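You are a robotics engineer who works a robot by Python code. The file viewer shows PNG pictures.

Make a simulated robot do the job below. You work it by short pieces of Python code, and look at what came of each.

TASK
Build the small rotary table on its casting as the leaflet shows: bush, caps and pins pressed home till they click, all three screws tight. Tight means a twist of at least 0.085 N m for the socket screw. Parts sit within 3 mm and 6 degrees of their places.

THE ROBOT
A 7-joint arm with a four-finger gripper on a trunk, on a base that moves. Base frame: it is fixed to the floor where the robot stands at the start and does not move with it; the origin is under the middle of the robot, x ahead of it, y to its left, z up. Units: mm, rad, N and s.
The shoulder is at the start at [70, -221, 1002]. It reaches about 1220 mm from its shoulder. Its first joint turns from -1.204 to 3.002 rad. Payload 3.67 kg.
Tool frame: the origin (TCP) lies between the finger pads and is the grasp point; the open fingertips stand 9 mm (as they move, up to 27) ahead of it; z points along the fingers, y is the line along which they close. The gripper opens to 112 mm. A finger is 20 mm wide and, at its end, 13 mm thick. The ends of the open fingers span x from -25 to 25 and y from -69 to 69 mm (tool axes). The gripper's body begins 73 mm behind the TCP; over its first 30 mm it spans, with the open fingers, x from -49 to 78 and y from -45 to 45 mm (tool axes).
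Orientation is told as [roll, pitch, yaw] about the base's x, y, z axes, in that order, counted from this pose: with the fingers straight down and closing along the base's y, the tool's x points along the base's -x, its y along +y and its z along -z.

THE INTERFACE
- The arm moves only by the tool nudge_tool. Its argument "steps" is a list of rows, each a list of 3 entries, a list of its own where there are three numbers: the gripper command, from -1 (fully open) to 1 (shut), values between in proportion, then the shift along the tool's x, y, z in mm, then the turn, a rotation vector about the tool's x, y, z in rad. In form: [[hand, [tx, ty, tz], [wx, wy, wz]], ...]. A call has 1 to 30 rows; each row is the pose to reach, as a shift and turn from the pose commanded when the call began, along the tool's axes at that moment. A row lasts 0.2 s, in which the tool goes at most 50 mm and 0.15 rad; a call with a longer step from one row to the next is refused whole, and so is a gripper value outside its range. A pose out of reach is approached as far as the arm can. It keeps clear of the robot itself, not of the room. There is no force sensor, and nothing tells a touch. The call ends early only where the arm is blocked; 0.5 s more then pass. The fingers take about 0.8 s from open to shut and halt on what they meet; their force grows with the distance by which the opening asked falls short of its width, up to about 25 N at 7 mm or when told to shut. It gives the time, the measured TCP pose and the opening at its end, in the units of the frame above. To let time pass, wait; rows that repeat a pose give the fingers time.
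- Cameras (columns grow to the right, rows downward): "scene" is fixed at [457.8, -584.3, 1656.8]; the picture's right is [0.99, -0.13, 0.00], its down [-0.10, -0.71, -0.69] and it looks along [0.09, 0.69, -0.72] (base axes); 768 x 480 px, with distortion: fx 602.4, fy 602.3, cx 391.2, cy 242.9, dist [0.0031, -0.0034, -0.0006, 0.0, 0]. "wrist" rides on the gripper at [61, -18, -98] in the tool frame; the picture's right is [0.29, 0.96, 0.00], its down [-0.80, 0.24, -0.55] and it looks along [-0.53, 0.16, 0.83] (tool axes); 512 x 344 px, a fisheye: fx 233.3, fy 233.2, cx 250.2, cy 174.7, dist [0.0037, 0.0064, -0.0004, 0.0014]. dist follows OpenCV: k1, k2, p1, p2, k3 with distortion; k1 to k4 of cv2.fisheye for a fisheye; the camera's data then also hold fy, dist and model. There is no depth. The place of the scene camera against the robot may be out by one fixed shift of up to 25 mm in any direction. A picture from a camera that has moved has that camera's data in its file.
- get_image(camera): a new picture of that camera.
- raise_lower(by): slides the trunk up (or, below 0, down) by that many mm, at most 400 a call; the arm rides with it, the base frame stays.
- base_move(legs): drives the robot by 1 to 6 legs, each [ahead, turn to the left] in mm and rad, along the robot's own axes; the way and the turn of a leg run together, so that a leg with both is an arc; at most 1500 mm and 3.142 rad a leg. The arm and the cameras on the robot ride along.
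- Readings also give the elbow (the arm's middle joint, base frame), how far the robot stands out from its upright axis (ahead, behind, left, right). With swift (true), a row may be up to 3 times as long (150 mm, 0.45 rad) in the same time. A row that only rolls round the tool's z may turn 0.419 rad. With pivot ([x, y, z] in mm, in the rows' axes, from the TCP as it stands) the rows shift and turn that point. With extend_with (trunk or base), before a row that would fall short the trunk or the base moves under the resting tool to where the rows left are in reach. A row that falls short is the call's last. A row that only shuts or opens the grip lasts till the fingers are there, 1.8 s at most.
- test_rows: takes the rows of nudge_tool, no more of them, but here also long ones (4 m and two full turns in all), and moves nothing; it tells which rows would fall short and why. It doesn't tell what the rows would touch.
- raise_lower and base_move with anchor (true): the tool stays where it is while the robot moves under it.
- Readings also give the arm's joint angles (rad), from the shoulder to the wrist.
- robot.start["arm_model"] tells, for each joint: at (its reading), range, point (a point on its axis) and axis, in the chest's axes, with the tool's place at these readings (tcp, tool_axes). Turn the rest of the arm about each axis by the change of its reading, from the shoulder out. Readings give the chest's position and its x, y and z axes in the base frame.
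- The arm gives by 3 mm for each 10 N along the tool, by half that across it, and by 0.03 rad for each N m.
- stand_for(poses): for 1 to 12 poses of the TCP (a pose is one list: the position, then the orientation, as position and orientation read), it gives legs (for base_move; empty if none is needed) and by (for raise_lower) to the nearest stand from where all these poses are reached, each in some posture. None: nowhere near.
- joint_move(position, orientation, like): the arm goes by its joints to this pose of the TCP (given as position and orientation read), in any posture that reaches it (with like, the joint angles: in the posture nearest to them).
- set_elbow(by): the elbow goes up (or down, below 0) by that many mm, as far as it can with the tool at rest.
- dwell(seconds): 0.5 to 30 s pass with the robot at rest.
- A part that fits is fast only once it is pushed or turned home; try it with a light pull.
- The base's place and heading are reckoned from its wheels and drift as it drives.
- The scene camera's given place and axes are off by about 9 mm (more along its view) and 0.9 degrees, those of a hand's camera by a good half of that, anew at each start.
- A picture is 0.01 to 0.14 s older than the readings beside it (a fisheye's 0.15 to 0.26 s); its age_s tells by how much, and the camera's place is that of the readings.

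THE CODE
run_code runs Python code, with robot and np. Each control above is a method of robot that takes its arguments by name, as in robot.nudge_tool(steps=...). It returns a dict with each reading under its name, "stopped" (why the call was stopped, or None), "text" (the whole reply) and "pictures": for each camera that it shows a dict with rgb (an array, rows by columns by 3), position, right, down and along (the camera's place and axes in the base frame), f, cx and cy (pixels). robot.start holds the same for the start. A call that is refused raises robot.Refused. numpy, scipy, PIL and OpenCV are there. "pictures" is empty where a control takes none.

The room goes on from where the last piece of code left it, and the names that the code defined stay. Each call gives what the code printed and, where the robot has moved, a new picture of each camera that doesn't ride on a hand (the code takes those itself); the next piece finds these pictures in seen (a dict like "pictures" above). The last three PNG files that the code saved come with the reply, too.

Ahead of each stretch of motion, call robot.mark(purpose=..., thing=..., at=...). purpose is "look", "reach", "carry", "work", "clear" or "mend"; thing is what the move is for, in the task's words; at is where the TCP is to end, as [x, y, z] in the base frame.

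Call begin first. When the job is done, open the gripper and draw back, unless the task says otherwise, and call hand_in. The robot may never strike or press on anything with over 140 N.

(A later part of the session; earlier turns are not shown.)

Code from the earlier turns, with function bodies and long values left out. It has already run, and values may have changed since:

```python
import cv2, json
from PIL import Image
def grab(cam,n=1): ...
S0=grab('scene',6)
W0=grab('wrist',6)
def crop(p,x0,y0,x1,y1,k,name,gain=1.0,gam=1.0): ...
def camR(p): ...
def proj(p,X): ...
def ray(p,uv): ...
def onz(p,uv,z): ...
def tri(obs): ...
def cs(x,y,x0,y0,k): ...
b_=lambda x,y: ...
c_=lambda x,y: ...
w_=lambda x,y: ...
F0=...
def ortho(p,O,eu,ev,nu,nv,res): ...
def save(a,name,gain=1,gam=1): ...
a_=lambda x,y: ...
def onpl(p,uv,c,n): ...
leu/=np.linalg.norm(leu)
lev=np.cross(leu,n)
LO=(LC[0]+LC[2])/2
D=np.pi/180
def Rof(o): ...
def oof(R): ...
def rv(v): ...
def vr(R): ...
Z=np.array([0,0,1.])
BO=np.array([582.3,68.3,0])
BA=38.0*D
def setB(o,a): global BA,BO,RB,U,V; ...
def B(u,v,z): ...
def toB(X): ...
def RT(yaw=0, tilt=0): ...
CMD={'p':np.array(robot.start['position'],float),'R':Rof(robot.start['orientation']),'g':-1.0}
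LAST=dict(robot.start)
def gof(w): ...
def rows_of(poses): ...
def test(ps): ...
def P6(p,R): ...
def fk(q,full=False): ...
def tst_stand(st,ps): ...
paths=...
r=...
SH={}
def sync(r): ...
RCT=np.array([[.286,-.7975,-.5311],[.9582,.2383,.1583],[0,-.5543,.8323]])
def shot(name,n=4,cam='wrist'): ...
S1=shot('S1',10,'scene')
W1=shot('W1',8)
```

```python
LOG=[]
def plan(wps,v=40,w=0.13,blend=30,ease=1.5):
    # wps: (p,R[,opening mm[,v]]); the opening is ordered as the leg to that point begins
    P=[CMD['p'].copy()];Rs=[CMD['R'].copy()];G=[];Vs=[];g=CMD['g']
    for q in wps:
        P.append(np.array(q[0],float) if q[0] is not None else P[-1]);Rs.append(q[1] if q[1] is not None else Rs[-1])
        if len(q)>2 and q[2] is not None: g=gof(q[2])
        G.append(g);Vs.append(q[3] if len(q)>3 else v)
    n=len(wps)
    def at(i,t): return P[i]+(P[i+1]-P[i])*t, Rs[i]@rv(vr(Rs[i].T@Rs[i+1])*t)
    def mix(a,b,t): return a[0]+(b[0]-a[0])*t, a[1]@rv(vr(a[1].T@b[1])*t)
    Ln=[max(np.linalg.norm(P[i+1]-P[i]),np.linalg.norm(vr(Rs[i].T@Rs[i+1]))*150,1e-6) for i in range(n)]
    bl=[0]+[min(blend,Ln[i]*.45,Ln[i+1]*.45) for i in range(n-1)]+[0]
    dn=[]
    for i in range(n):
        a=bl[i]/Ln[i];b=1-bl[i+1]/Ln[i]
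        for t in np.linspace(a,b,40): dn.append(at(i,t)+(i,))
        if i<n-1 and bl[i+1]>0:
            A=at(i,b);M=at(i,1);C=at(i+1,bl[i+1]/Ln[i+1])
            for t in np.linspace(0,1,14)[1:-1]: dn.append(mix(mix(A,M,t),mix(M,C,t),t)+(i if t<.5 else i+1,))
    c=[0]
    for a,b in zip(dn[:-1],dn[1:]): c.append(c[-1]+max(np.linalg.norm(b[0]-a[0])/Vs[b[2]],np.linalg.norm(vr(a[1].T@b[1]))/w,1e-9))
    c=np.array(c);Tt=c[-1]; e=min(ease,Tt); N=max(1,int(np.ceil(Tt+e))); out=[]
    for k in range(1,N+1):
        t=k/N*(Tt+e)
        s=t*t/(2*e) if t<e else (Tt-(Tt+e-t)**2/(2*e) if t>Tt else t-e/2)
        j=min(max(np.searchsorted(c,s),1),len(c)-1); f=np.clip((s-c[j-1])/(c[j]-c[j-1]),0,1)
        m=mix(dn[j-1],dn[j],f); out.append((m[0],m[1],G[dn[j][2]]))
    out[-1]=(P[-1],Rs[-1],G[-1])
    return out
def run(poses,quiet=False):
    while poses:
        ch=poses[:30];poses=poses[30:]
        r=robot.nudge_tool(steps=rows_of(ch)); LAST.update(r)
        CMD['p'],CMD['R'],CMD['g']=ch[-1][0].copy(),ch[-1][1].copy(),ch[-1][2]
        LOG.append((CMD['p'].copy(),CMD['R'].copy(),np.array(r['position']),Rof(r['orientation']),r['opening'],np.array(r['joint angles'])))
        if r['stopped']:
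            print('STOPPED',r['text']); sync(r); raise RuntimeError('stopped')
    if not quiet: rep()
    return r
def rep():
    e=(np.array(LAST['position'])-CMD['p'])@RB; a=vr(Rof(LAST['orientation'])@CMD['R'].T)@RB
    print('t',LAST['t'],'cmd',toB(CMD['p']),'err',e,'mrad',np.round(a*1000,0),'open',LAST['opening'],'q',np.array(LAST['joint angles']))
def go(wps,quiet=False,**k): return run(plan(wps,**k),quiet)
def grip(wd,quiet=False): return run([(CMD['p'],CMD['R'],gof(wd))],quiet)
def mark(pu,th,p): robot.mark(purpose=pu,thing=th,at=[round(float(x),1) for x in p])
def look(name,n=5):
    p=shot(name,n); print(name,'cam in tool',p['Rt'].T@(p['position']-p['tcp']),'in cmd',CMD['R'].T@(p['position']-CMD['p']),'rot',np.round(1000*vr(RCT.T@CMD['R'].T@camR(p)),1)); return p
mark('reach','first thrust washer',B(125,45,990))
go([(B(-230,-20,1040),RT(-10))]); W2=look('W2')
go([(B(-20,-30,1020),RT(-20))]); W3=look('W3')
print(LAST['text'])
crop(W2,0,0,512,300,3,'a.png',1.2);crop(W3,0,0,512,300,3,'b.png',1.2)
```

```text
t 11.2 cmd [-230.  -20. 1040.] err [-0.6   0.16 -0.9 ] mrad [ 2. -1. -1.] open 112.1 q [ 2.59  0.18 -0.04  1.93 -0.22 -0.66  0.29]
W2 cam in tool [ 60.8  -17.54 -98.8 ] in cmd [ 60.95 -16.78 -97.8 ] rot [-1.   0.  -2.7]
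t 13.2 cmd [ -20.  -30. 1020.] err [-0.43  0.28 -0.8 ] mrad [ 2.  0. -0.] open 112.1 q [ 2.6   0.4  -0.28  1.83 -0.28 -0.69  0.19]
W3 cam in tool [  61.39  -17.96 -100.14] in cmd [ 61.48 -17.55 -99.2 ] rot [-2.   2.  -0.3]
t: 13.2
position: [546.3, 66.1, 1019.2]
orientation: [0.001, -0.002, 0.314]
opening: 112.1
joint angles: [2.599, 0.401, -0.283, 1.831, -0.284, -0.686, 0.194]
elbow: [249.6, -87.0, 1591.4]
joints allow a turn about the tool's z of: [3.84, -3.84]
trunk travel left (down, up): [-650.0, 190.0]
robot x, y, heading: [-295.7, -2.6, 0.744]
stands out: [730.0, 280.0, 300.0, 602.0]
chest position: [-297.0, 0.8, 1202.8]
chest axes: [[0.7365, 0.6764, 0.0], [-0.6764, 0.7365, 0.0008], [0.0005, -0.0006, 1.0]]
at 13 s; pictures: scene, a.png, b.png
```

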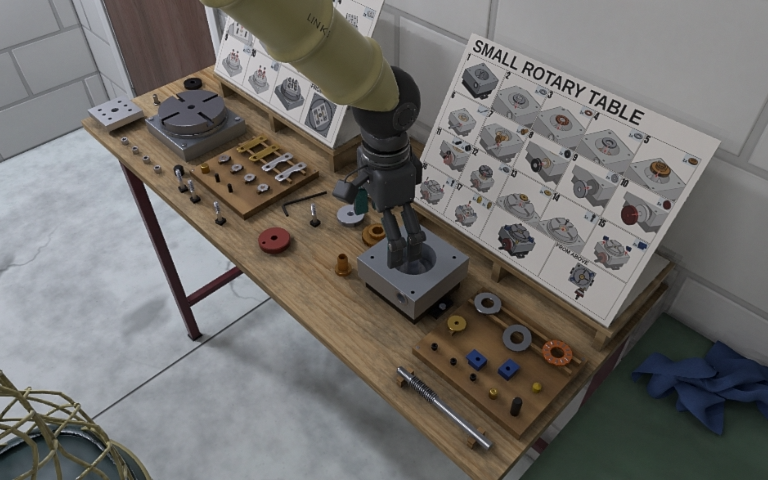

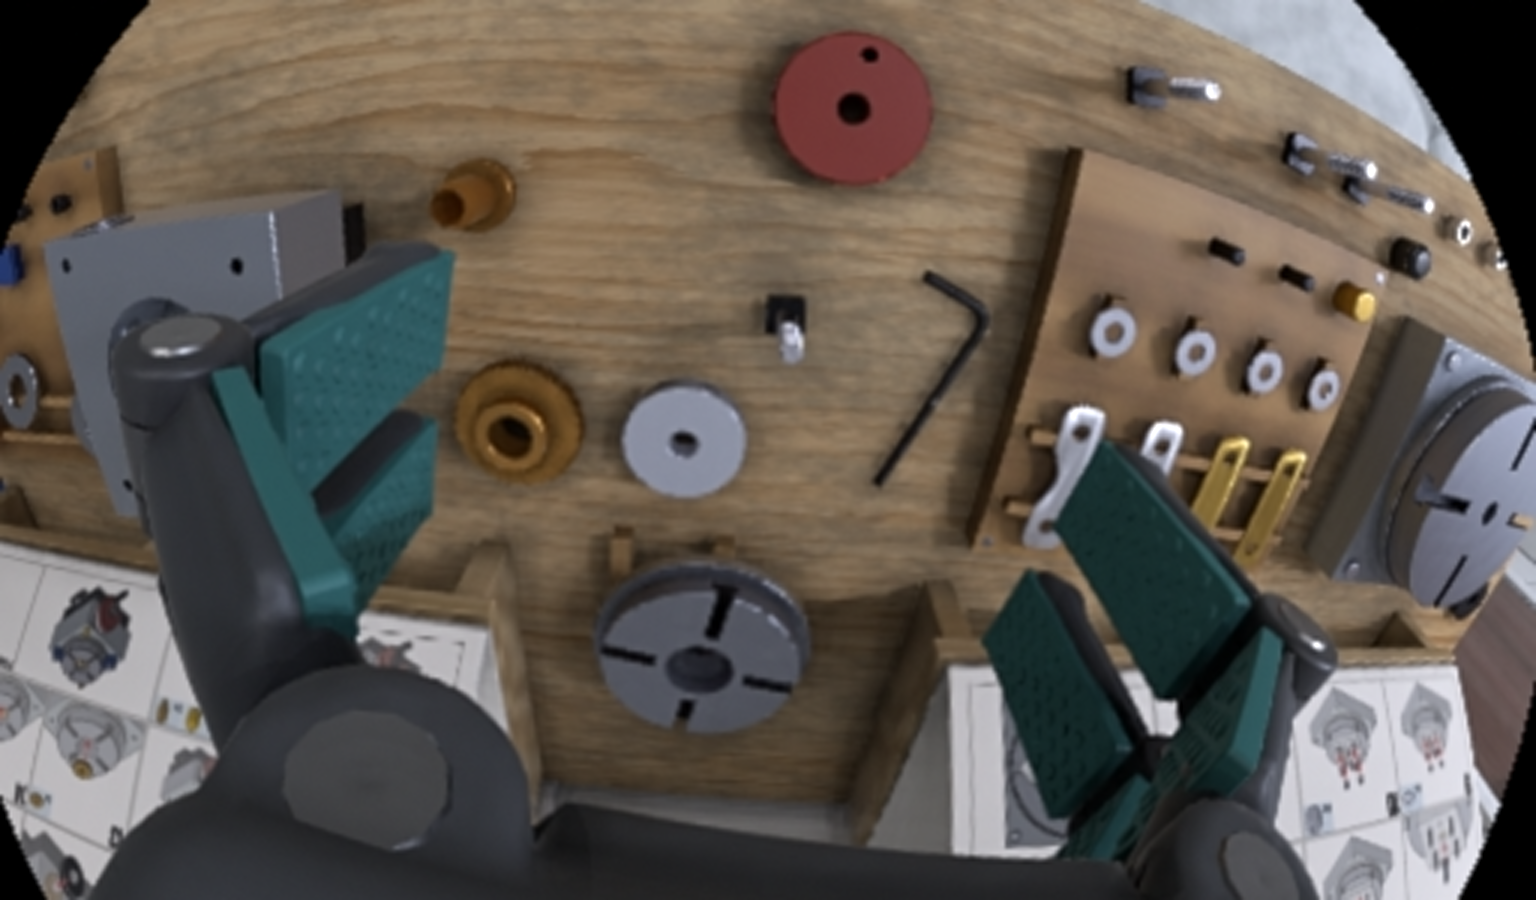

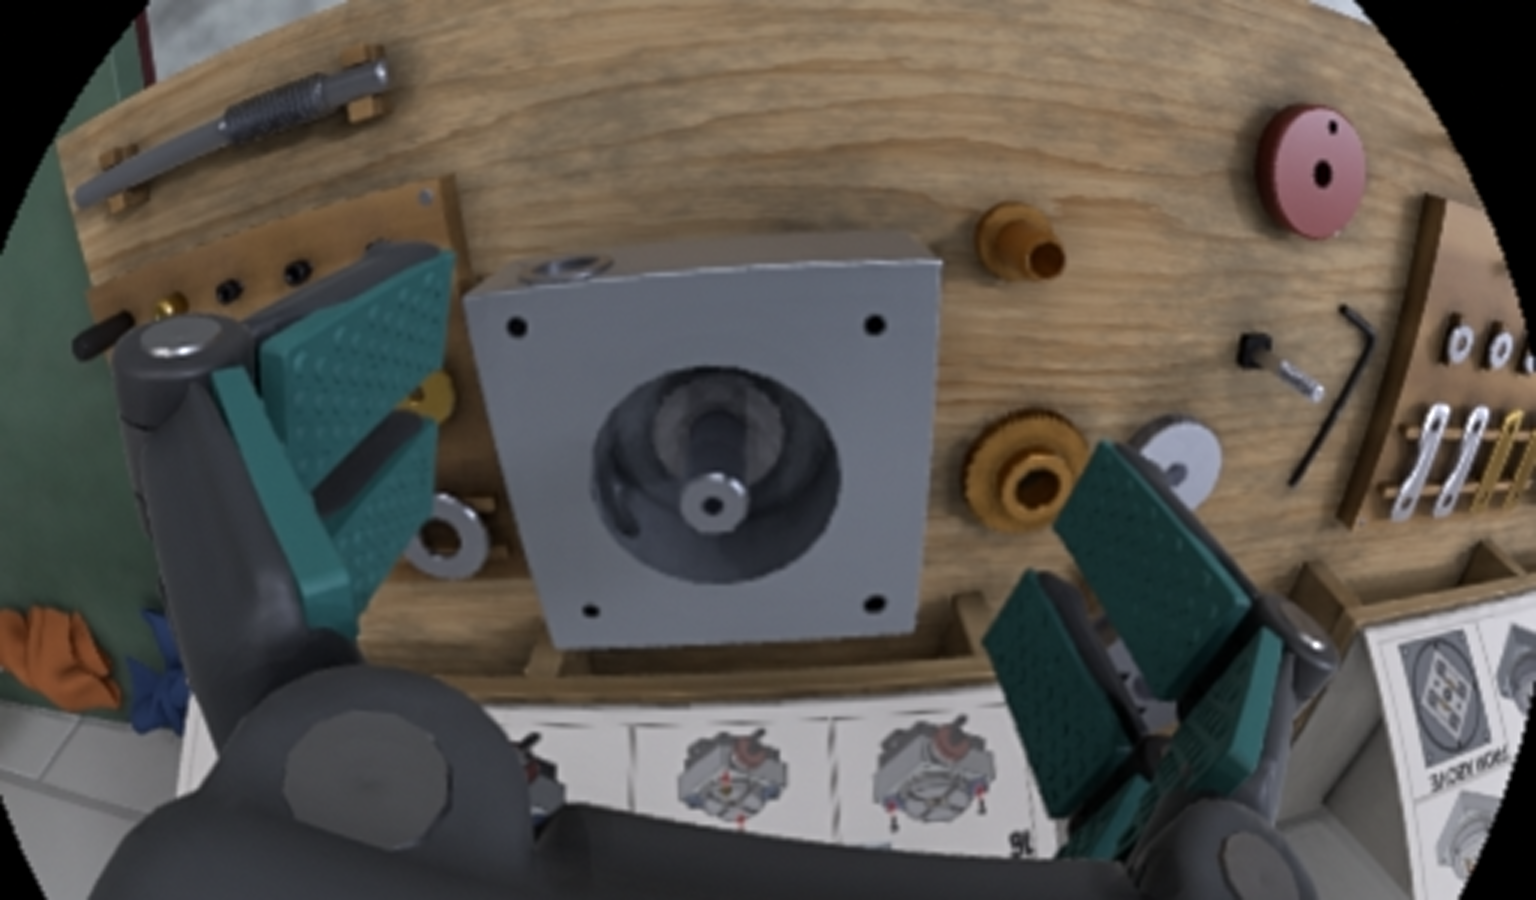

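```python
go([(B(130,-20,1000),RT(-55))]); W4=look('W4')
go([(B(125,45,965),RT(-90),70)]); W5=look('W5'); S5=shot('S5',4,'scene')
crop(W4,0,0,512,300,3,'a.png',1.2);crop(W5,0,0,512,300,3,'b.png',1.2)
```

```text
t 15.3 cmd [ 130.  -20. 1000.] err [-1.75  0.77 -0.6 ] mrad [1. 3. 1.] open 112.1 q [ 2.5   0.49 -0.45  1.61 -0.11 -0.76  0.47]
W4 cam in tool [ 60.92 -18.96 -97.54] in cmd [ 61.71 -17.66 -97.  ] rot [2.3 4.7 2. ]
t 17.8 cmd [125.  45. 965.] err [-0.72  1.68  0.4 ] mrad [ 4. -3.  4.] open 69.7 q [ 2.3   0.39 -0.47  1.45  0.15 -0.8   0.94]
W5 cam in tool [ 60.08 -19.4  -99.06] in cmd [ 61.02 -18.34 -99.2 ] rot [-4.2  5.2 -4. ]
at 18 s; pictures: scene, a.png, b.png
```

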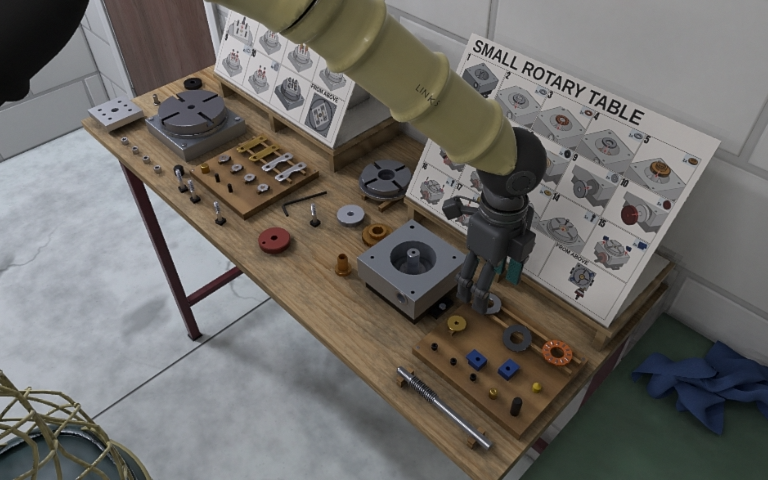

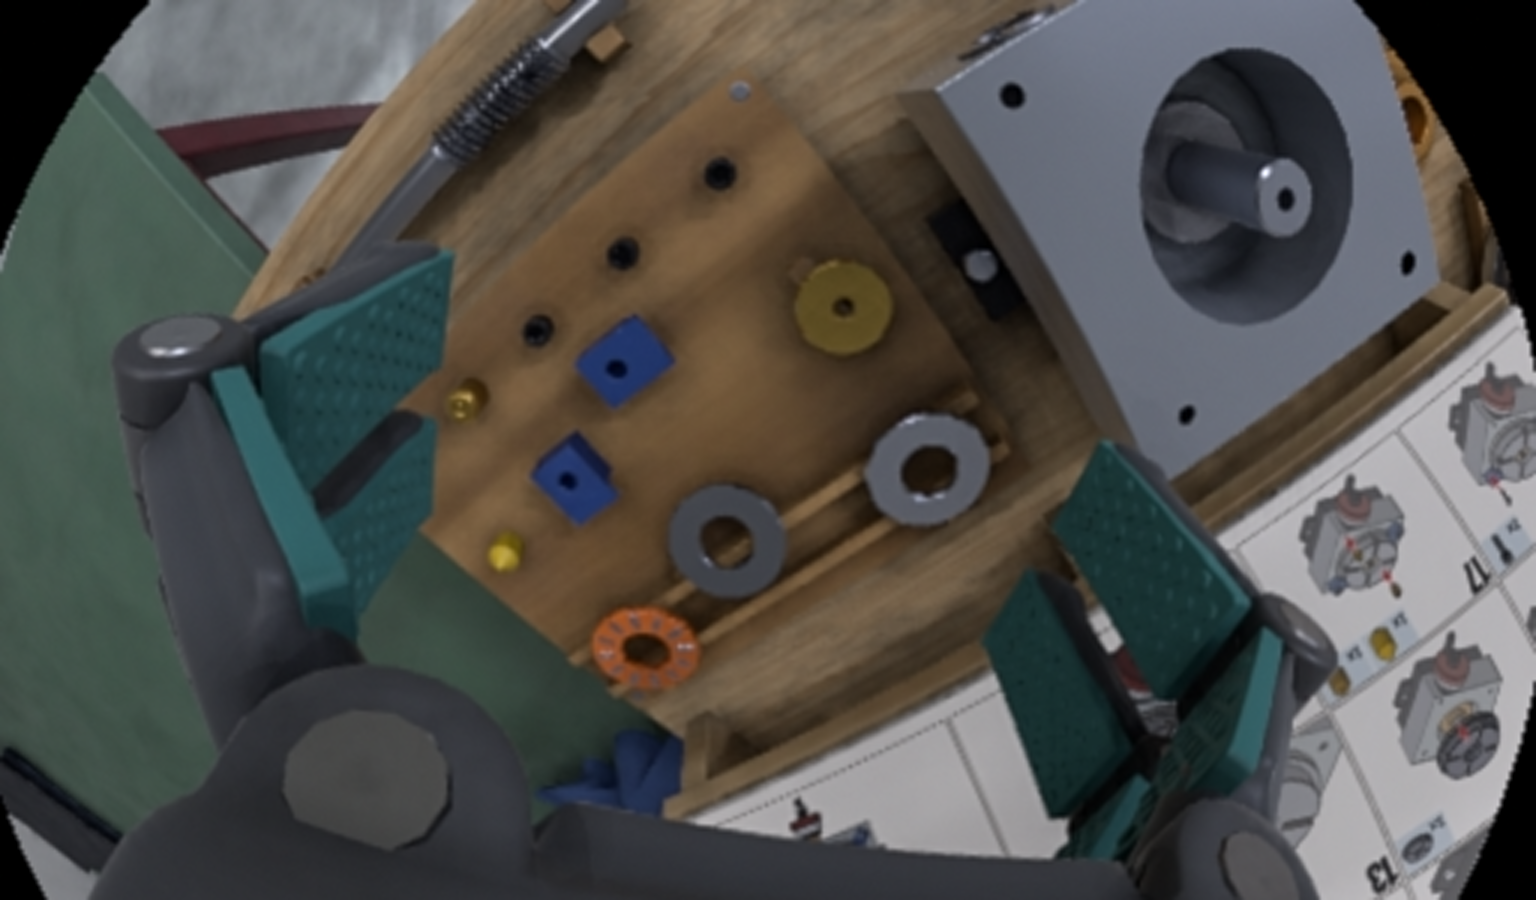

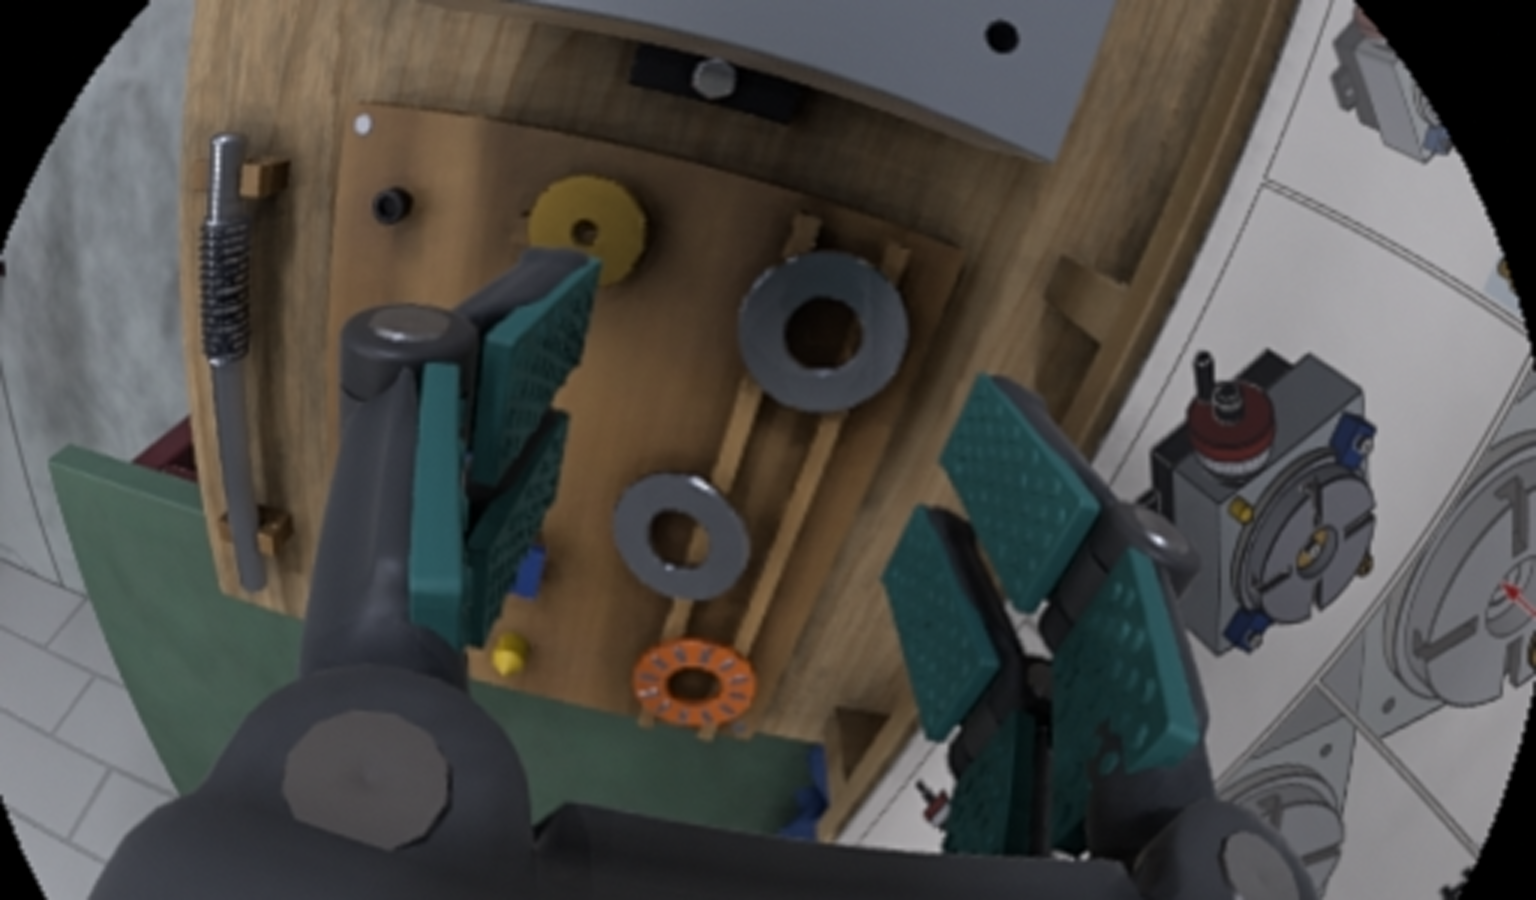

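```python
X={'he':np.zeros(6),'sc':np.zeros(6)}
HE0=np.array([61.0,-18.4,-98.4])
S0['cam']='scene';S0['name']='S0';SH['S0']=S0
W0.update(tcp=np.array(robot.start['position']),Rt=Rof(robot.start['orientation']),cam='wrist',name='W0',open=112.1);W0['cmd']=(W0['tcp'],W0['Rt']);SH['W0']=W0
def tpose(name,X=X):
    p=SH[name];d=X.get('T'+name,np.zeros(6)); return p['cmd'][0]+d[:3], rv(d[3:]/1000)@p['cmd'][1]
def cam(name,X=X):
    p=SH[name];q=dict(p)
    if p['cam']=='scene':
        d=X['sc'];q['position']=S0['position']+d[:3];R=rv(d[3:]/1000)@RS0
    else:
        t,Rt=tpose(name,X);h=X['he'];q['position']=t+Rt@(HE0+h[:3]);R=Rt@RCT@rv(h[3:]/1000)
    q['right'],q['down'],q['along']=R[:,0],R[:,1],R[:,2];return q
def orth(R): u,s,v=np.linalg.svd(R);return u@v
RCT=orth(RCT);RS0=orth(camR(S0))
def cdeps(name): return ['sc'] if SH[name]['cam']=='scene' else ['he','T'+name]
def prior_shot(name,loose=1.0,cmdw=1.0):
    p=SH[name];X.setdefault('T'+name,np.r_[p['tcp']-p['cmd'][0],1000*vr(p['Rt']@p['cmd'][1].T)])
    R2=orth(camR(p))@RCT.T;t2=p['position']-R2@HE0
    def f(X):
        t,R=tpose(name,X);d=X['T'+name]
        return np.r_[(t-p['tcp'])/.7,vr(R@p['Rt'].T)/.002,(t-t2)/.7,vr(R@R2.T)/.002,cmdw*d[:3]/1.0,cmdw*d[3:]/4]/loose
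    return (['T'+name],f,False)
def prior(k,m,s):
    m=np.array(m,float);s=np.array(s,float);return ([k],lambda X:(X[k]-m)/s,False)
def solve(blocks,free=None,it=8,c=2.0,verbose=False):
    keys=[];
    for d,f,r in blocks:
        for k in d:
            if k not in keys and (free is None or k in free): keys.append(k)
    off={};n=0
    for k in keys: off[k]=n;n+=len(X[k])
    for i in range(it):
        H=np.eye(n)*1e-8;g=np.zeros(n);cost=0;m=0
        for d,f,rob in blocks:
            dd=[k for k in dict.fromkeys(d) if k in off]
            if not dd: continue
            r=f(X);J=[];ix=[]
            if len(r)==0: continue
            for k in dd:
                for j in range(len(X[k])):
                    o=X[k][j];X[k][j]=o+1e-3;J.append((f(X)-r)/1e-3);X[k][j]=o;ix.append(off[k]+j)
            J=np.array(J).T;w=1/(1+(r/c)**2) if rob else np.ones(len(r))
            H[np.ix_(ix,ix)]+=J.T@(J*w[:,None]);g[ix]+=J.T@(w*r);cost+=(w*r*r).sum();m+=len(r)
        dx=-np.linalg.solve(H,g)
        for k in keys: X[k]=X[k]+dx[off[k]:off[k]+len(X[k])]
        if verbose: print(i,cost,m,np.abs(dx).max())
        if np.abs(dx).max()<2e-3: break
    sd=np.sqrt(np.diag(np.linalg.inv(H)));return {k:sd[off[k]:off[k]+len(X[k])] for k in keys}
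e_=lambda x,y:cs(x,y,80,0,5)
PK={'W3':dict(hFR=(517,327),hFL=(875,325),hBR=(591,610),hBL=(875,604),post=(714,505),hw=(1323,174),hwh=(1333,127),bush=(1046,259),wheel=(1038,487),dial=(1178,474),keyend=(1294,483),nail=(426,197),w1=(443,537)),
'W4':dict(hFR=(1012,96),hBR=(1187,414),hBL=(1408,263),post=(1287,199),nail=(741,91),s1=(720,175),s2=(622,255),s3=(537,332),bw=(843,307),c1=(617,368),c2=(568,481),oil=(463,405),w1=(929,471),w2=(727,541),cage=(646,650),bolt=(981,265)),
'W5':dict(hBR=(1002,37),nail=(363,124),s1=(389,207),bw=(585,232),w1=(823,333),w2=(680,538),cage=(694,683),bolt=(713,79)),
'W2':dict(hFR=(66,265),hFL=(237,266),hBL=(127,486),hw=(853,108),hwh=(870,55),bush=(448,208),wheel=(511,436),dial=(684,443),table=(699,669),keyend=(879,484),cap=(1417,261)),
'W1':dict(hw=(238,118),hwh=(246,89),wheel=(115,282),dial=(177,297),collar=(919,584),cap=(660,192),big=(754,437),plate=(1052,366))}
PK={s:{k:w_(*v) for k,v in d.items()} for s,d in PK.items()}
PK['W0']={k:v[1] for k,v in F0.items() if k!='corner'}
PK['S1']={k:v[0] for k,v in F0.items() if k!='corner'}
PK['S1'].update(hw=c_(685,646),hwh=c_(623,677),bush=c_(1094,758),nail=b_(466,886),c2=b_(1008,1010),oil=b_(922,1143),cage=b_(1304,913),bolt=b_(615,637),collar=e_(563,410),big=e_(556,535),plate=e_(174,550),cap=c_(113,232))
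BL=[prior('he',np.zeros(6),[4,4,4,8,8,8]),prior('sc',np.zeros(6),[15,15,15,15,15,15])]+[prior_shot(s,8 if s=='W0' else 1) for s in PK if s[0]=='W']
names=sorted({k for d in PK.values() for k in d})
for k in names: X['p'+k]=tri([(cam(s),d[k]) for s,d in PK.items() if k in d])[0]
def ptblock(s,k,uv,sig=0.4): return (cdeps(s)+['p'+k],lambda X:(proj(cam(s,X),X['p'+k])[0]-uv)/sig,True)
PB=[ptblock(s,k,np.array(uv)) for s,d in PK.items() for k,uv in d.items()]
sd=solve(BL+PB,it=15)
for k in X: print(k,toB(X[k]) if k[0]=='p' else X[k],sd.get(k))
print(np.std(np.concatenate([b[1](X) for b in PB]))*.4)
```

```text
he [-4.75 -0.77 -0.37 -3.33  0.98  3.89] [0.9  0.72 3.87 3.64 1.86 1.66]
sc [19.35 10.82 -6.79  8.58 -0.77 14.68] [3.68 2.8  5.19 3.71 3.89 2.14]
TW3 [-0.45  1.35  0.24  2.31 -0.62  0.31] [0.35 0.36 0.34 1.21 1.23 1.05]
TW4 [-0.56  0.69 -0.92  3.7   2.    0.01] [0.33 0.36 0.35 1.27 1.25 1.1 ]
TW5 [ 0.72  0.92  0.35 -0.09 -5.    4.93] [0.42 0.42 0.36 1.32 1.29 1.19]
TW2 [-0.21  0.3  -0.44 -1.12 -2.45  0.95] [0.36 0.37 0.38 1.21 1.22 1.07]
TW1 [-0.17  0.03 -0.64  0.55 -0.87  0.93] [0.43 0.43 0.43 1.26 1.24 1.11]
TW0 [ 1.63 11.94  0.86  3.36 -0.15 15.87] [1.49 1.18 0.89 3.51 4.92 1.69]
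pbig [-654.86    4.69  930.49] [1.36 1.67 4.32]
pbolt [ 63.14  15.74 875.63] [0.75 0.78 4.06]
pbush [-118.32  -40.48  898.62] [0.75 0.85 3.96]
pbw [108.11  -3.76 890.45] [0.72 0.71 4.  ]
pc1 [174.64 -33.17 893.4 ] [0.81 0.73 4.04]
pc2 [216.2  -14.45 893.67] [0.94 0.8  4.05]
pcage [250.5   60.83 892.4 ] [1.1  0.88 4.04]
pcap [-555.06 -101.58  877.57] [1.18 1.32 4.05]
pcollar [-832.12  102.85  875.28] [1.71 3.55 5.07]
pdial [-208.42   58.27  876.08] [0.94 1.11 3.99]
phBL [-55.6   65.07 940.48] [0.83 1.13 3.98]
phBR [ 40.7   62.77 940.2 ] [0.77 0.88 3.98]
phFL [-52.8  -30.8  939.33] [0.7  0.76 3.93]
phFR [ 43.99 -37.96 940.04] [0.66 0.67 3.93]
phw [-256.63  -84.49  877.83] [0.84 0.98 3.96]
phwh [-259.74 -105.18  877.45] [0.84 0.97 3.96]
pkeyend [-297.53   73.39  866.15] [1.06 1.58 4.16]
pnail [ 91.74 -74.55 880.45] [0.64 0.64 3.98]
poil [223.96 -58.4  893.01] [0.84 0.79 4.02]
pplate [-822.09  -98.73  892.96] [1.6  2.67 4.84]
ppost [ -6.    15.35 952.43] [0.74 0.86 3.95]
ps1 [111.88 -58.53 889.11] [0.66 0.66 3.99]
ps2 [149.78 -58.54 888.79] [0.73 0.7  4.05]
ps3 [187.38 -58.46 888.94] [0.77 0.74 4.03]
ptable [-224.    168.86  898.14] [1.2  1.53 4.18]
pw1 [117.39  61.46 891.27] [0.88 0.79 4.03]
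pw2 [191.45  41.55 889.79] [0.93 0.79 4.02]
pwheel [-134.41   59.09  881.24] [0.9  1.02 4.  ]
3.827294307015949
at 18 s; pictures: none, as the robot has not moved
```

```python
from scipy.ndimage import map_coordinates, gaussian_filter1d, spline_filter
PK['W2']['hBR']=PK['W2'].pop('hBL')
PB=[ptblock(s,k,np.array(uv)) for s,d in PK.items() for k,uv in d.items()]
sd=solve(BL+PB,it=15)
print([(b[0],np.round(b[1](X)*.4,1)) for b in PB if np.abs(b[1](X)).max()>2.5])
setB(X['ppost'],BA)
# curves: name -> (deps, function(X,t)->points in base frame, closed)
CV={}
def circ(cb,nb,r,t):
    nb=np.asarray(nb,float);nb=nb/np.linalg.norm(nb);a=np.array([1.,0,0]) if abs(nb[0])<.9 else np.array([0,1.,0]);a=a-nb*(a@nb);a/=np.linalg.norm(a);b=np.cross(nb,a)
    return BO+(np.asarray(cb)+r*(np.cos(t)[:,None]*a+np.sin(t)[:,None]*b))@RB.T
def prof(p,uv,nr,h):
    if 'sp' not in p: p['sp']=[spline_filter(p['rgb'][...,i].astype(np.float64),3) for i in range(3)]
    s=np.arange(-h-1.5,h+1.51,.125);tg=np.stack([-nr[:,1],nr[:,0]],1);out=0
    for o in (-.5,0,.5):
        q=uv[:,None]+o*tg[:,None]+s[None,:,None]*nr[:,None]
        out=out+np.stack([map_coordinates(p['sp'][i],[q[...,1],q[...,0]],order=3,prefilter=False,mode='nearest') for i in range(3)],-1)/3
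    return s,out
def edges(s,k,h=2.0,thr=5,rng=None,mask=None,step=1.5):
    dep,fn,cl=CV[k];p=SH[s];c=cam(s);t0,t1=rng if rng is not None else ((0,2*np.pi) if cl else (0,1))
    t=np.linspace(t0,t1,60);uv=proj(c,fn(X,t));Ls=np.r_[0,np.cumsum(np.linalg.norm(np.diff(uv,axis=0),axis=1))]
    t=np.interp(np.arange(step/2,Ls[-1],step),Ls,t);uv=proj(c,fn(X,t));tg=proj(c,fn(X,t+1e-4))-uv;tg/=np.linalg.norm(tg,axis=1,keepdims=True);nr=np.stack([tg[:,1],-tg[:,0]],1)
    H_,W_=p['rgb'].shape[:2];ok=(uv[:,0]>3)&(uv[:,0]<W_-4)&(uv[:,1]>3)&(uv[:,1]<H_-4)
    if p['cam']=='wrist': ok&=np.hypot(uv[:,0]-p['cx'],uv[:,1]-p['cy'])<252
    m=mask if mask is not None else p.get('mask')
    if m is not None: ok&=~m[np.clip(uv[:,1].round().astype(int),0,H_-1),np.clip(uv[:,0].round().astype(int),0,W_-1)]
    t,uv,nr=t[ok],uv[ok],nr[ok]
    if len(t)==0: return None
    ss,pr=prof(p,uv,nr,h);g=np.linalg.norm(gaussian_filter1d(pr,3,axis=1,order=1),axis=2)*8/np.sqrt(3)
    pk=np.zeros_like(g,bool);pk[:,1:-1]=(g[:,1:-1]>=g[:,:-2])&(g[:,1:-1]>g[:,2:]);pk&=np.abs(ss)<=h
    sc=np.where(pk,g*np.exp(-.5*(ss/h/.9)**2),0);j=np.clip(sc.argmax(1),1,len(ss)-2);i=np.arange(len(t));gm=np.where(sc[i,j]>0,g[i,j],0)
    den=g[i,j-1]-2*g[i,j]+g[i,j+1];d=ss[j]+.125*np.clip(.5*(g[i,j-1]-g[i,j+1])/np.where(np.abs(den)<1e-9,-1,den),-1,1)
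    ok=gm>thr
    if ok.sum()<3: return None
    return dict(s=s,k=k,t=t[ok],uv=(uv+d[:,None]*nr)[ok],nr=nr[ok],g=gm[ok])
def eblock(e,sig=0.3):
    dep,fn,cl=CV[e['k']];sg=sig*np.sqrt(1+(10/e['g'])**2)
    b=(cdeps(e['s'])+dep,lambda X:((proj(cam(e['s'],X),fn(X,e['t']))-e['uv'])*e['nr']).sum(1)/sg,True);return b
def show(s,ks,name,box=None,k=3,es=(),gain=1.2,gam=1,pts=()):
    p=SH[s];c=cam(s);H_,W_=p['rgb'].shape[:2]
    if box is None: box=(0,0,W_,min(H_,300) if p['cam']=='wrist' else H_)
    x0,y0,x1,y1=box;a=cv2.resize(p['rgb'][y0:y1,x0:x1].astype(np.float32),None,fx=k,fy=k,interpolation=cv2.INTER_CUBIC);a=np.ascontiguousarray((255*np.clip(a*gain/255,0,1)**gam).astype(np.uint8))
    tf=lambda uv:(((uv-[x0,y0])+.5)*k-.5)
    for kk in ks:
        if isinstance(kk,str): dep,fn,cl=CV[kk];P_=fn(X,np.linspace(0,2*np.pi if cl else 1,49))
        else: P_=kk
        for q in tf(proj(c,P_)): cv2.circle(a,(int(round(q[0])),int(round(q[1]))),1,(0,255,0),-1)
    for e in es:
        if e and e['s']==s:
            for q in tf(e['uv']): cv2.circle(a,(int(round(q[0])),int(round(q[1]))),1,(255,0,0),-1)
    for q in pts: q=tf(proj(c,q))[0];cv2.drawMarker(a,(int(round(q[0])),int(round(q[1]))),(255,0,255),cv2.MARKER_CROSS,10,1)
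    if name: Image.fromarray(a).save(name)
    return a
def addcirc(k,c,rs,tilt=False):
    X[k]=np.array(c,float)
    if tilt: X[k+'_n']=np.zeros(2)
    for i,r in enumerate(rs):
        kr=f'{k}_r{i}';X[kr]=np.array([r],float)
        if tilt: CV[f'{k}{i}']=([k,kr,k+'_n'],lambda X,t,kr=kr:circ(X[k],[X[k+'_n'][0]/100,X[k+'_n'][1]/100,1],X[kr][0],t),True)
        else: CV[f'{k}{i}']=([k,kr],lambda X,t,kr=kr:circ(X[k],Z,X[kr][0],t),True)
# casting: centre u,v, top z, angle (mrad)
X['C']=np.array([0,0,940.,-8]);X['Cd']=np.array([64.,64,64,64]);X['Cp']=np.array([35.5]);X['Cpost']=np.array([12.5,2.5,8.7])
def Cf(X,P): c=X['C'];return np.asarray(P,float)@rv(Z*c[3]/1000).T+c[:3]
def W_(Pb): return BO+np.asarray(Pb)@RB.T
for i,(nm,nv) in enumerate(dict(R=(1,0),Bk=(0,1),L=(-1,0),F=(0,-1)).items()):
    CV['e'+nm]=(['C','Cd'],lambda X,t,i=i,nv=nv:W_(Cf(X,X['Cd'][i]*np.array([nv[0],nv[1],0])+(t[:,None]*2-1)*60*np.array([-nv[1],nv[0],0]))),False)
CV['pocket']=(['C','Cp'],lambda X,t:circ(X['C'][:3],Z,X['Cp'][0],t),True)
CV['posth']=(['C','Cpost'],lambda X,t:circ(X['C'][:3]+Z*X['Cpost'][0],Z,X['Cpost'][1],t),True)
CV['posto']=(['C','Cpost'],lambda X,t:circ(X['C'][:3]+Z*X['Cpost'][0],Z,X['Cpost'][2],t),True)
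for k in ['hFR','hFL','hBR','hBL']:
    X[k]=np.r_[toB(X['p'+k])[:2],2.7];CV[k]=(['C',k],lambda X,t,k=k:circ([X[k][0],X[k][1],X['C'][2]],Z,X[k][2],t),True)
for k,rs in dict(w1=(20.5,9.5),cage=(20.5,9.5),bw=(14.5,3),hw=(28,5.3),dial=(25,5.3)).items(): addcirc(k,toB(X['p'+k]),rs)
addcirc('w2',toB(X['pw2']),(20.5,9.5),True);X['w2_n'][1]=-25
addcirc('nail',toB(X['pnail']),(2.5,));addcirc('c1',toB(X['pc1']),(3,));addcirc('c2',toB(X['pc2']),(3,));addcirc('hwh',toB(X['phwh']),(3,))
CK=['eR','eBk','eL','eF','pocket','posth','hFR','hFL','hBR','hBL']
PKs=[k+str(i) for k in ['w1','w2','cage','bw','hw','dial'] for i in (0,1)]+['nail0','c10','c20','hwh0']
show('W3',CK+PKs+['posto'],'a.png');show('W4',CK+PKs+['posto'],'b.png')
```

```text
[(['he', 'TW1', 'pwheel'], array([-1.3,  0.1]))]
at 18 s; pictures: a.png, b.png
```

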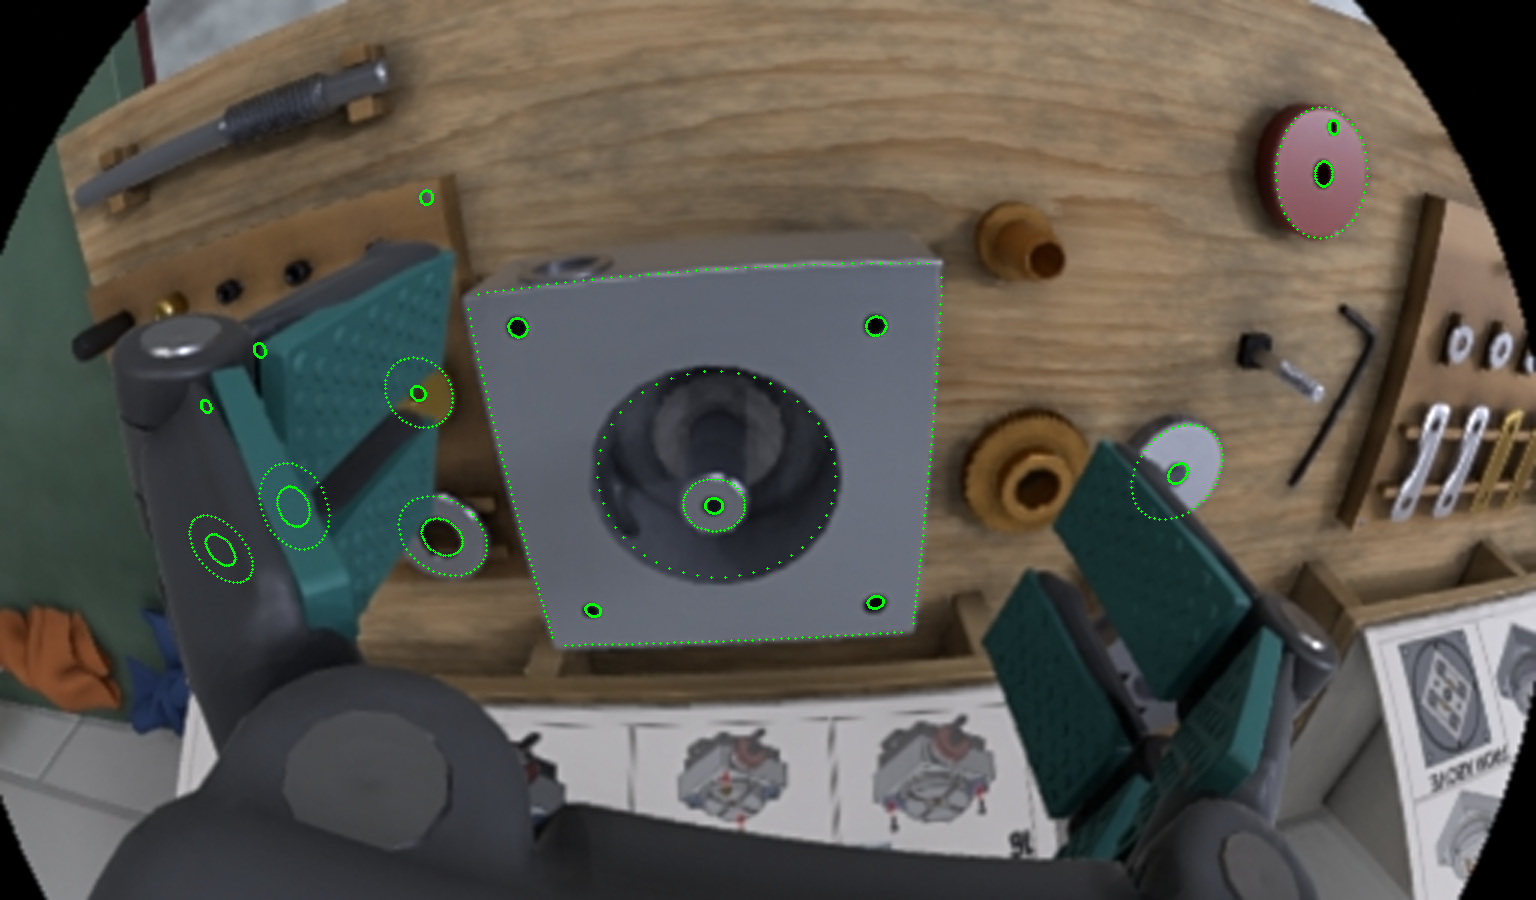

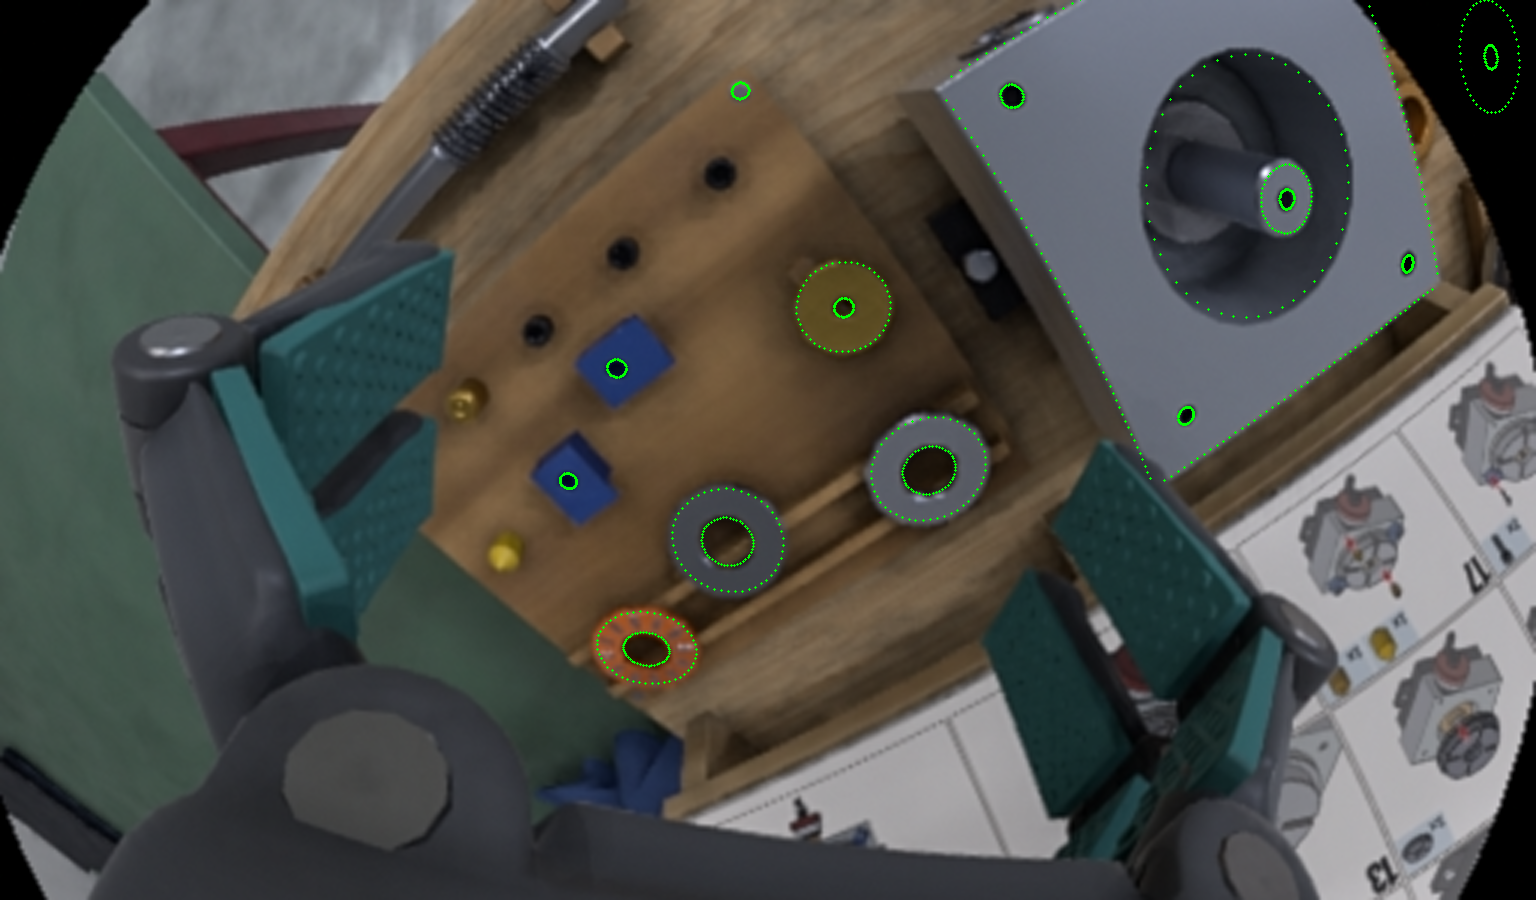

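```python
def tcam(X=X):
    h=X['he'];q=dict(W0);q['position']=HE0+h[:3];R=RCT@rv(h[3:]/1000);q['right'],q['down'],q['along']=R[:,0],R[:,1],R[:,2];return q
X['pad']=np.array([5.,25,36,0]);X['zt112']=np.array([9.]);X['zt70']=np.array([20.])
FC={112:[(-1,1,1,0,(453,253)),(-1,1,1,1,(275,350)),(-1,-1,0,0,(436,422)),(-1,-1,1,0,(431,515)),(1,1,1,0,(1103,443)),(1,1,0,0,(1055,527)),(1,1,1,1,(1250,603)),(1,1,0,1,(1168,698)),(1,-1,0,0,(1027,572)),(1,-1,1,0,(984,641)),(1,-1,0,1,(1125,745)),(1,-1,1,1,(1055,817))],
70:[(-1,1,1,0,(600,261)),(-1,1,1,1,(497,345)),(-1,-1,0,0,(568,412)),(1,1,1,0,(980,375)),(1,1,0,0,(942,463)),(1,1,1,1,(1097,507)),(1,1,0,1,(1026,610)),(1,-1,0,0,(916,508)),(1,-1,1,0,(882,578)),(1,-1,0,1,(998,665)),(1,-1,1,1,(933,740))]}
def fblock(w,wd,c):
    sy,sx,o,up,uv=c;uv=np.array(w_(*uv))
    return (['he','pad',f'zt{w}'],lambda X:(proj(tcam(X),[sx*X['pad'][o],sy*(wd/2+X['pad'][3]),X[f'zt{w}'][0]-up*X['pad'][2]])[0]-uv)/.8,True)
FB=[fblock(w,{112:112.1,70:69.7}[w],c) for w in FC for c in FC[w]]+[prior('zt112',[9],[.5]),prior('pad',[5,25,36,0],[.7,.7,10,.4])]
sd=solve(BL+PB+FB,it=15)
for k in ['he','pad','zt112','zt70','phFR']: print(k,X[k],sd[k])
print(np.round([b[1](X)*.8 for b in FB[:-2]],1).T)
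```

```text
he [-6.92 -0.08  4.53  4.72  3.47  3.06] [0.45 0.28 0.8  2.58 1.65 1.15]
pad [ 5.46 24.31 45.03  0.83] [0.17 0.21 0.41 0.29]
zt112 [8.92] [0.5]
zt70 [22.86] [0.6]
phFR [580.39  10.7  934.16] [0.47 0.35 1.08]
[[ 0.   5.4 -0.2 -0.1  1.1  1.2 -3.8 -2.5  1.6  1.4 -2.3 -1.1  0.   8.4  0.2  1.7  1.1 -4.7 -3.   2.4  1.8 -5.3 -1.7]
 [-0.1  1.1 -0.5 -1.7 -0.5 -0.4 -0.8  0.9 -0.5 -0.3  1.5  1.1  0.   0.6  0.7 -0.1 -0.8 -1.2  0.4 -0.6  0.  -0.   0.9]]
at 18 s; pictures: none, as the robot has not moved
```

```python
X['toe112']=np.array([2.]);X['toe70']=np.array([2.])
def fblock(w,wd,c):
    sy,sx,o,up,uv=c;uv=np.array(w_(*uv))
    return (['he','pad',f'zt{w}',f'toe{w}'],lambda X:(proj(tcam(X),[sx*X['pad'][o],sy*(wd/2+X['pad'][3]+up*X[f'toe{w}'][0]),X[f'zt{w}'][0]-up*X['pad'][2]])[0]-uv)/.8,True)
FB=[fblock(w,{112:112.1,70:69.7}[w],c) for w in FC for c in FC[w]]+[prior('zt112',[9],[.5]),prior('pad',[5,25,36,0],[.7,.7,10,3])]
sd=solve(BL+PB+FB,it=15)
for k in ['he','pad','zt112','zt70','toe112','toe70','phFR']: print(k,X[k],sd[k])
print(np.round([b[1](X)*.8 for b in FB[:-2]],1).T)
crop(W5,280,110,420,270,8,'a.png',1.5,.8);crop(W5,100,70,220,230,8,'b.png',1.5,.8);crop(S5,430,180,550,330,8,'c.png',1.5,.8)
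```

```text
he [-4.78 -0.22  3.56 -3.22  2.33  3.21] [0.57 0.3  0.96 2.59 1.63 1.09]
pad [ 5.46 24.96 44.31  1.12] [0.16 0.25 0.49 0.42]
zt112 [8.93] [0.5]
zt70 [23.25] [0.62]
toe112 [3.4] [0.37]
toe70 [3.42] [0.3]
phFR [579.63  10.9  935.67] [0.54 0.35 1.25]
[[ 0.3 -0.6  0.2  0.4 -0.1 -0.3 -2.2 -0.8  0.3 -0.2 -0.2  1.  -0.2  0.   0.1  0.9 -0.  -1.   0.6  1.4  0.7 -1.5  1.9]
 [ 0.7  0.   0.5 -0.4 -0.5  0.1 -0.5  0.7 -0.3  0.1  0.6 -0.   0.3 -1.4  1.2 -0.2 -0.5 -0.3  0.9 -0.5  0.3 -0.4  0.3]]
at 18 s; pictures: a.png, b.png, c.png
```

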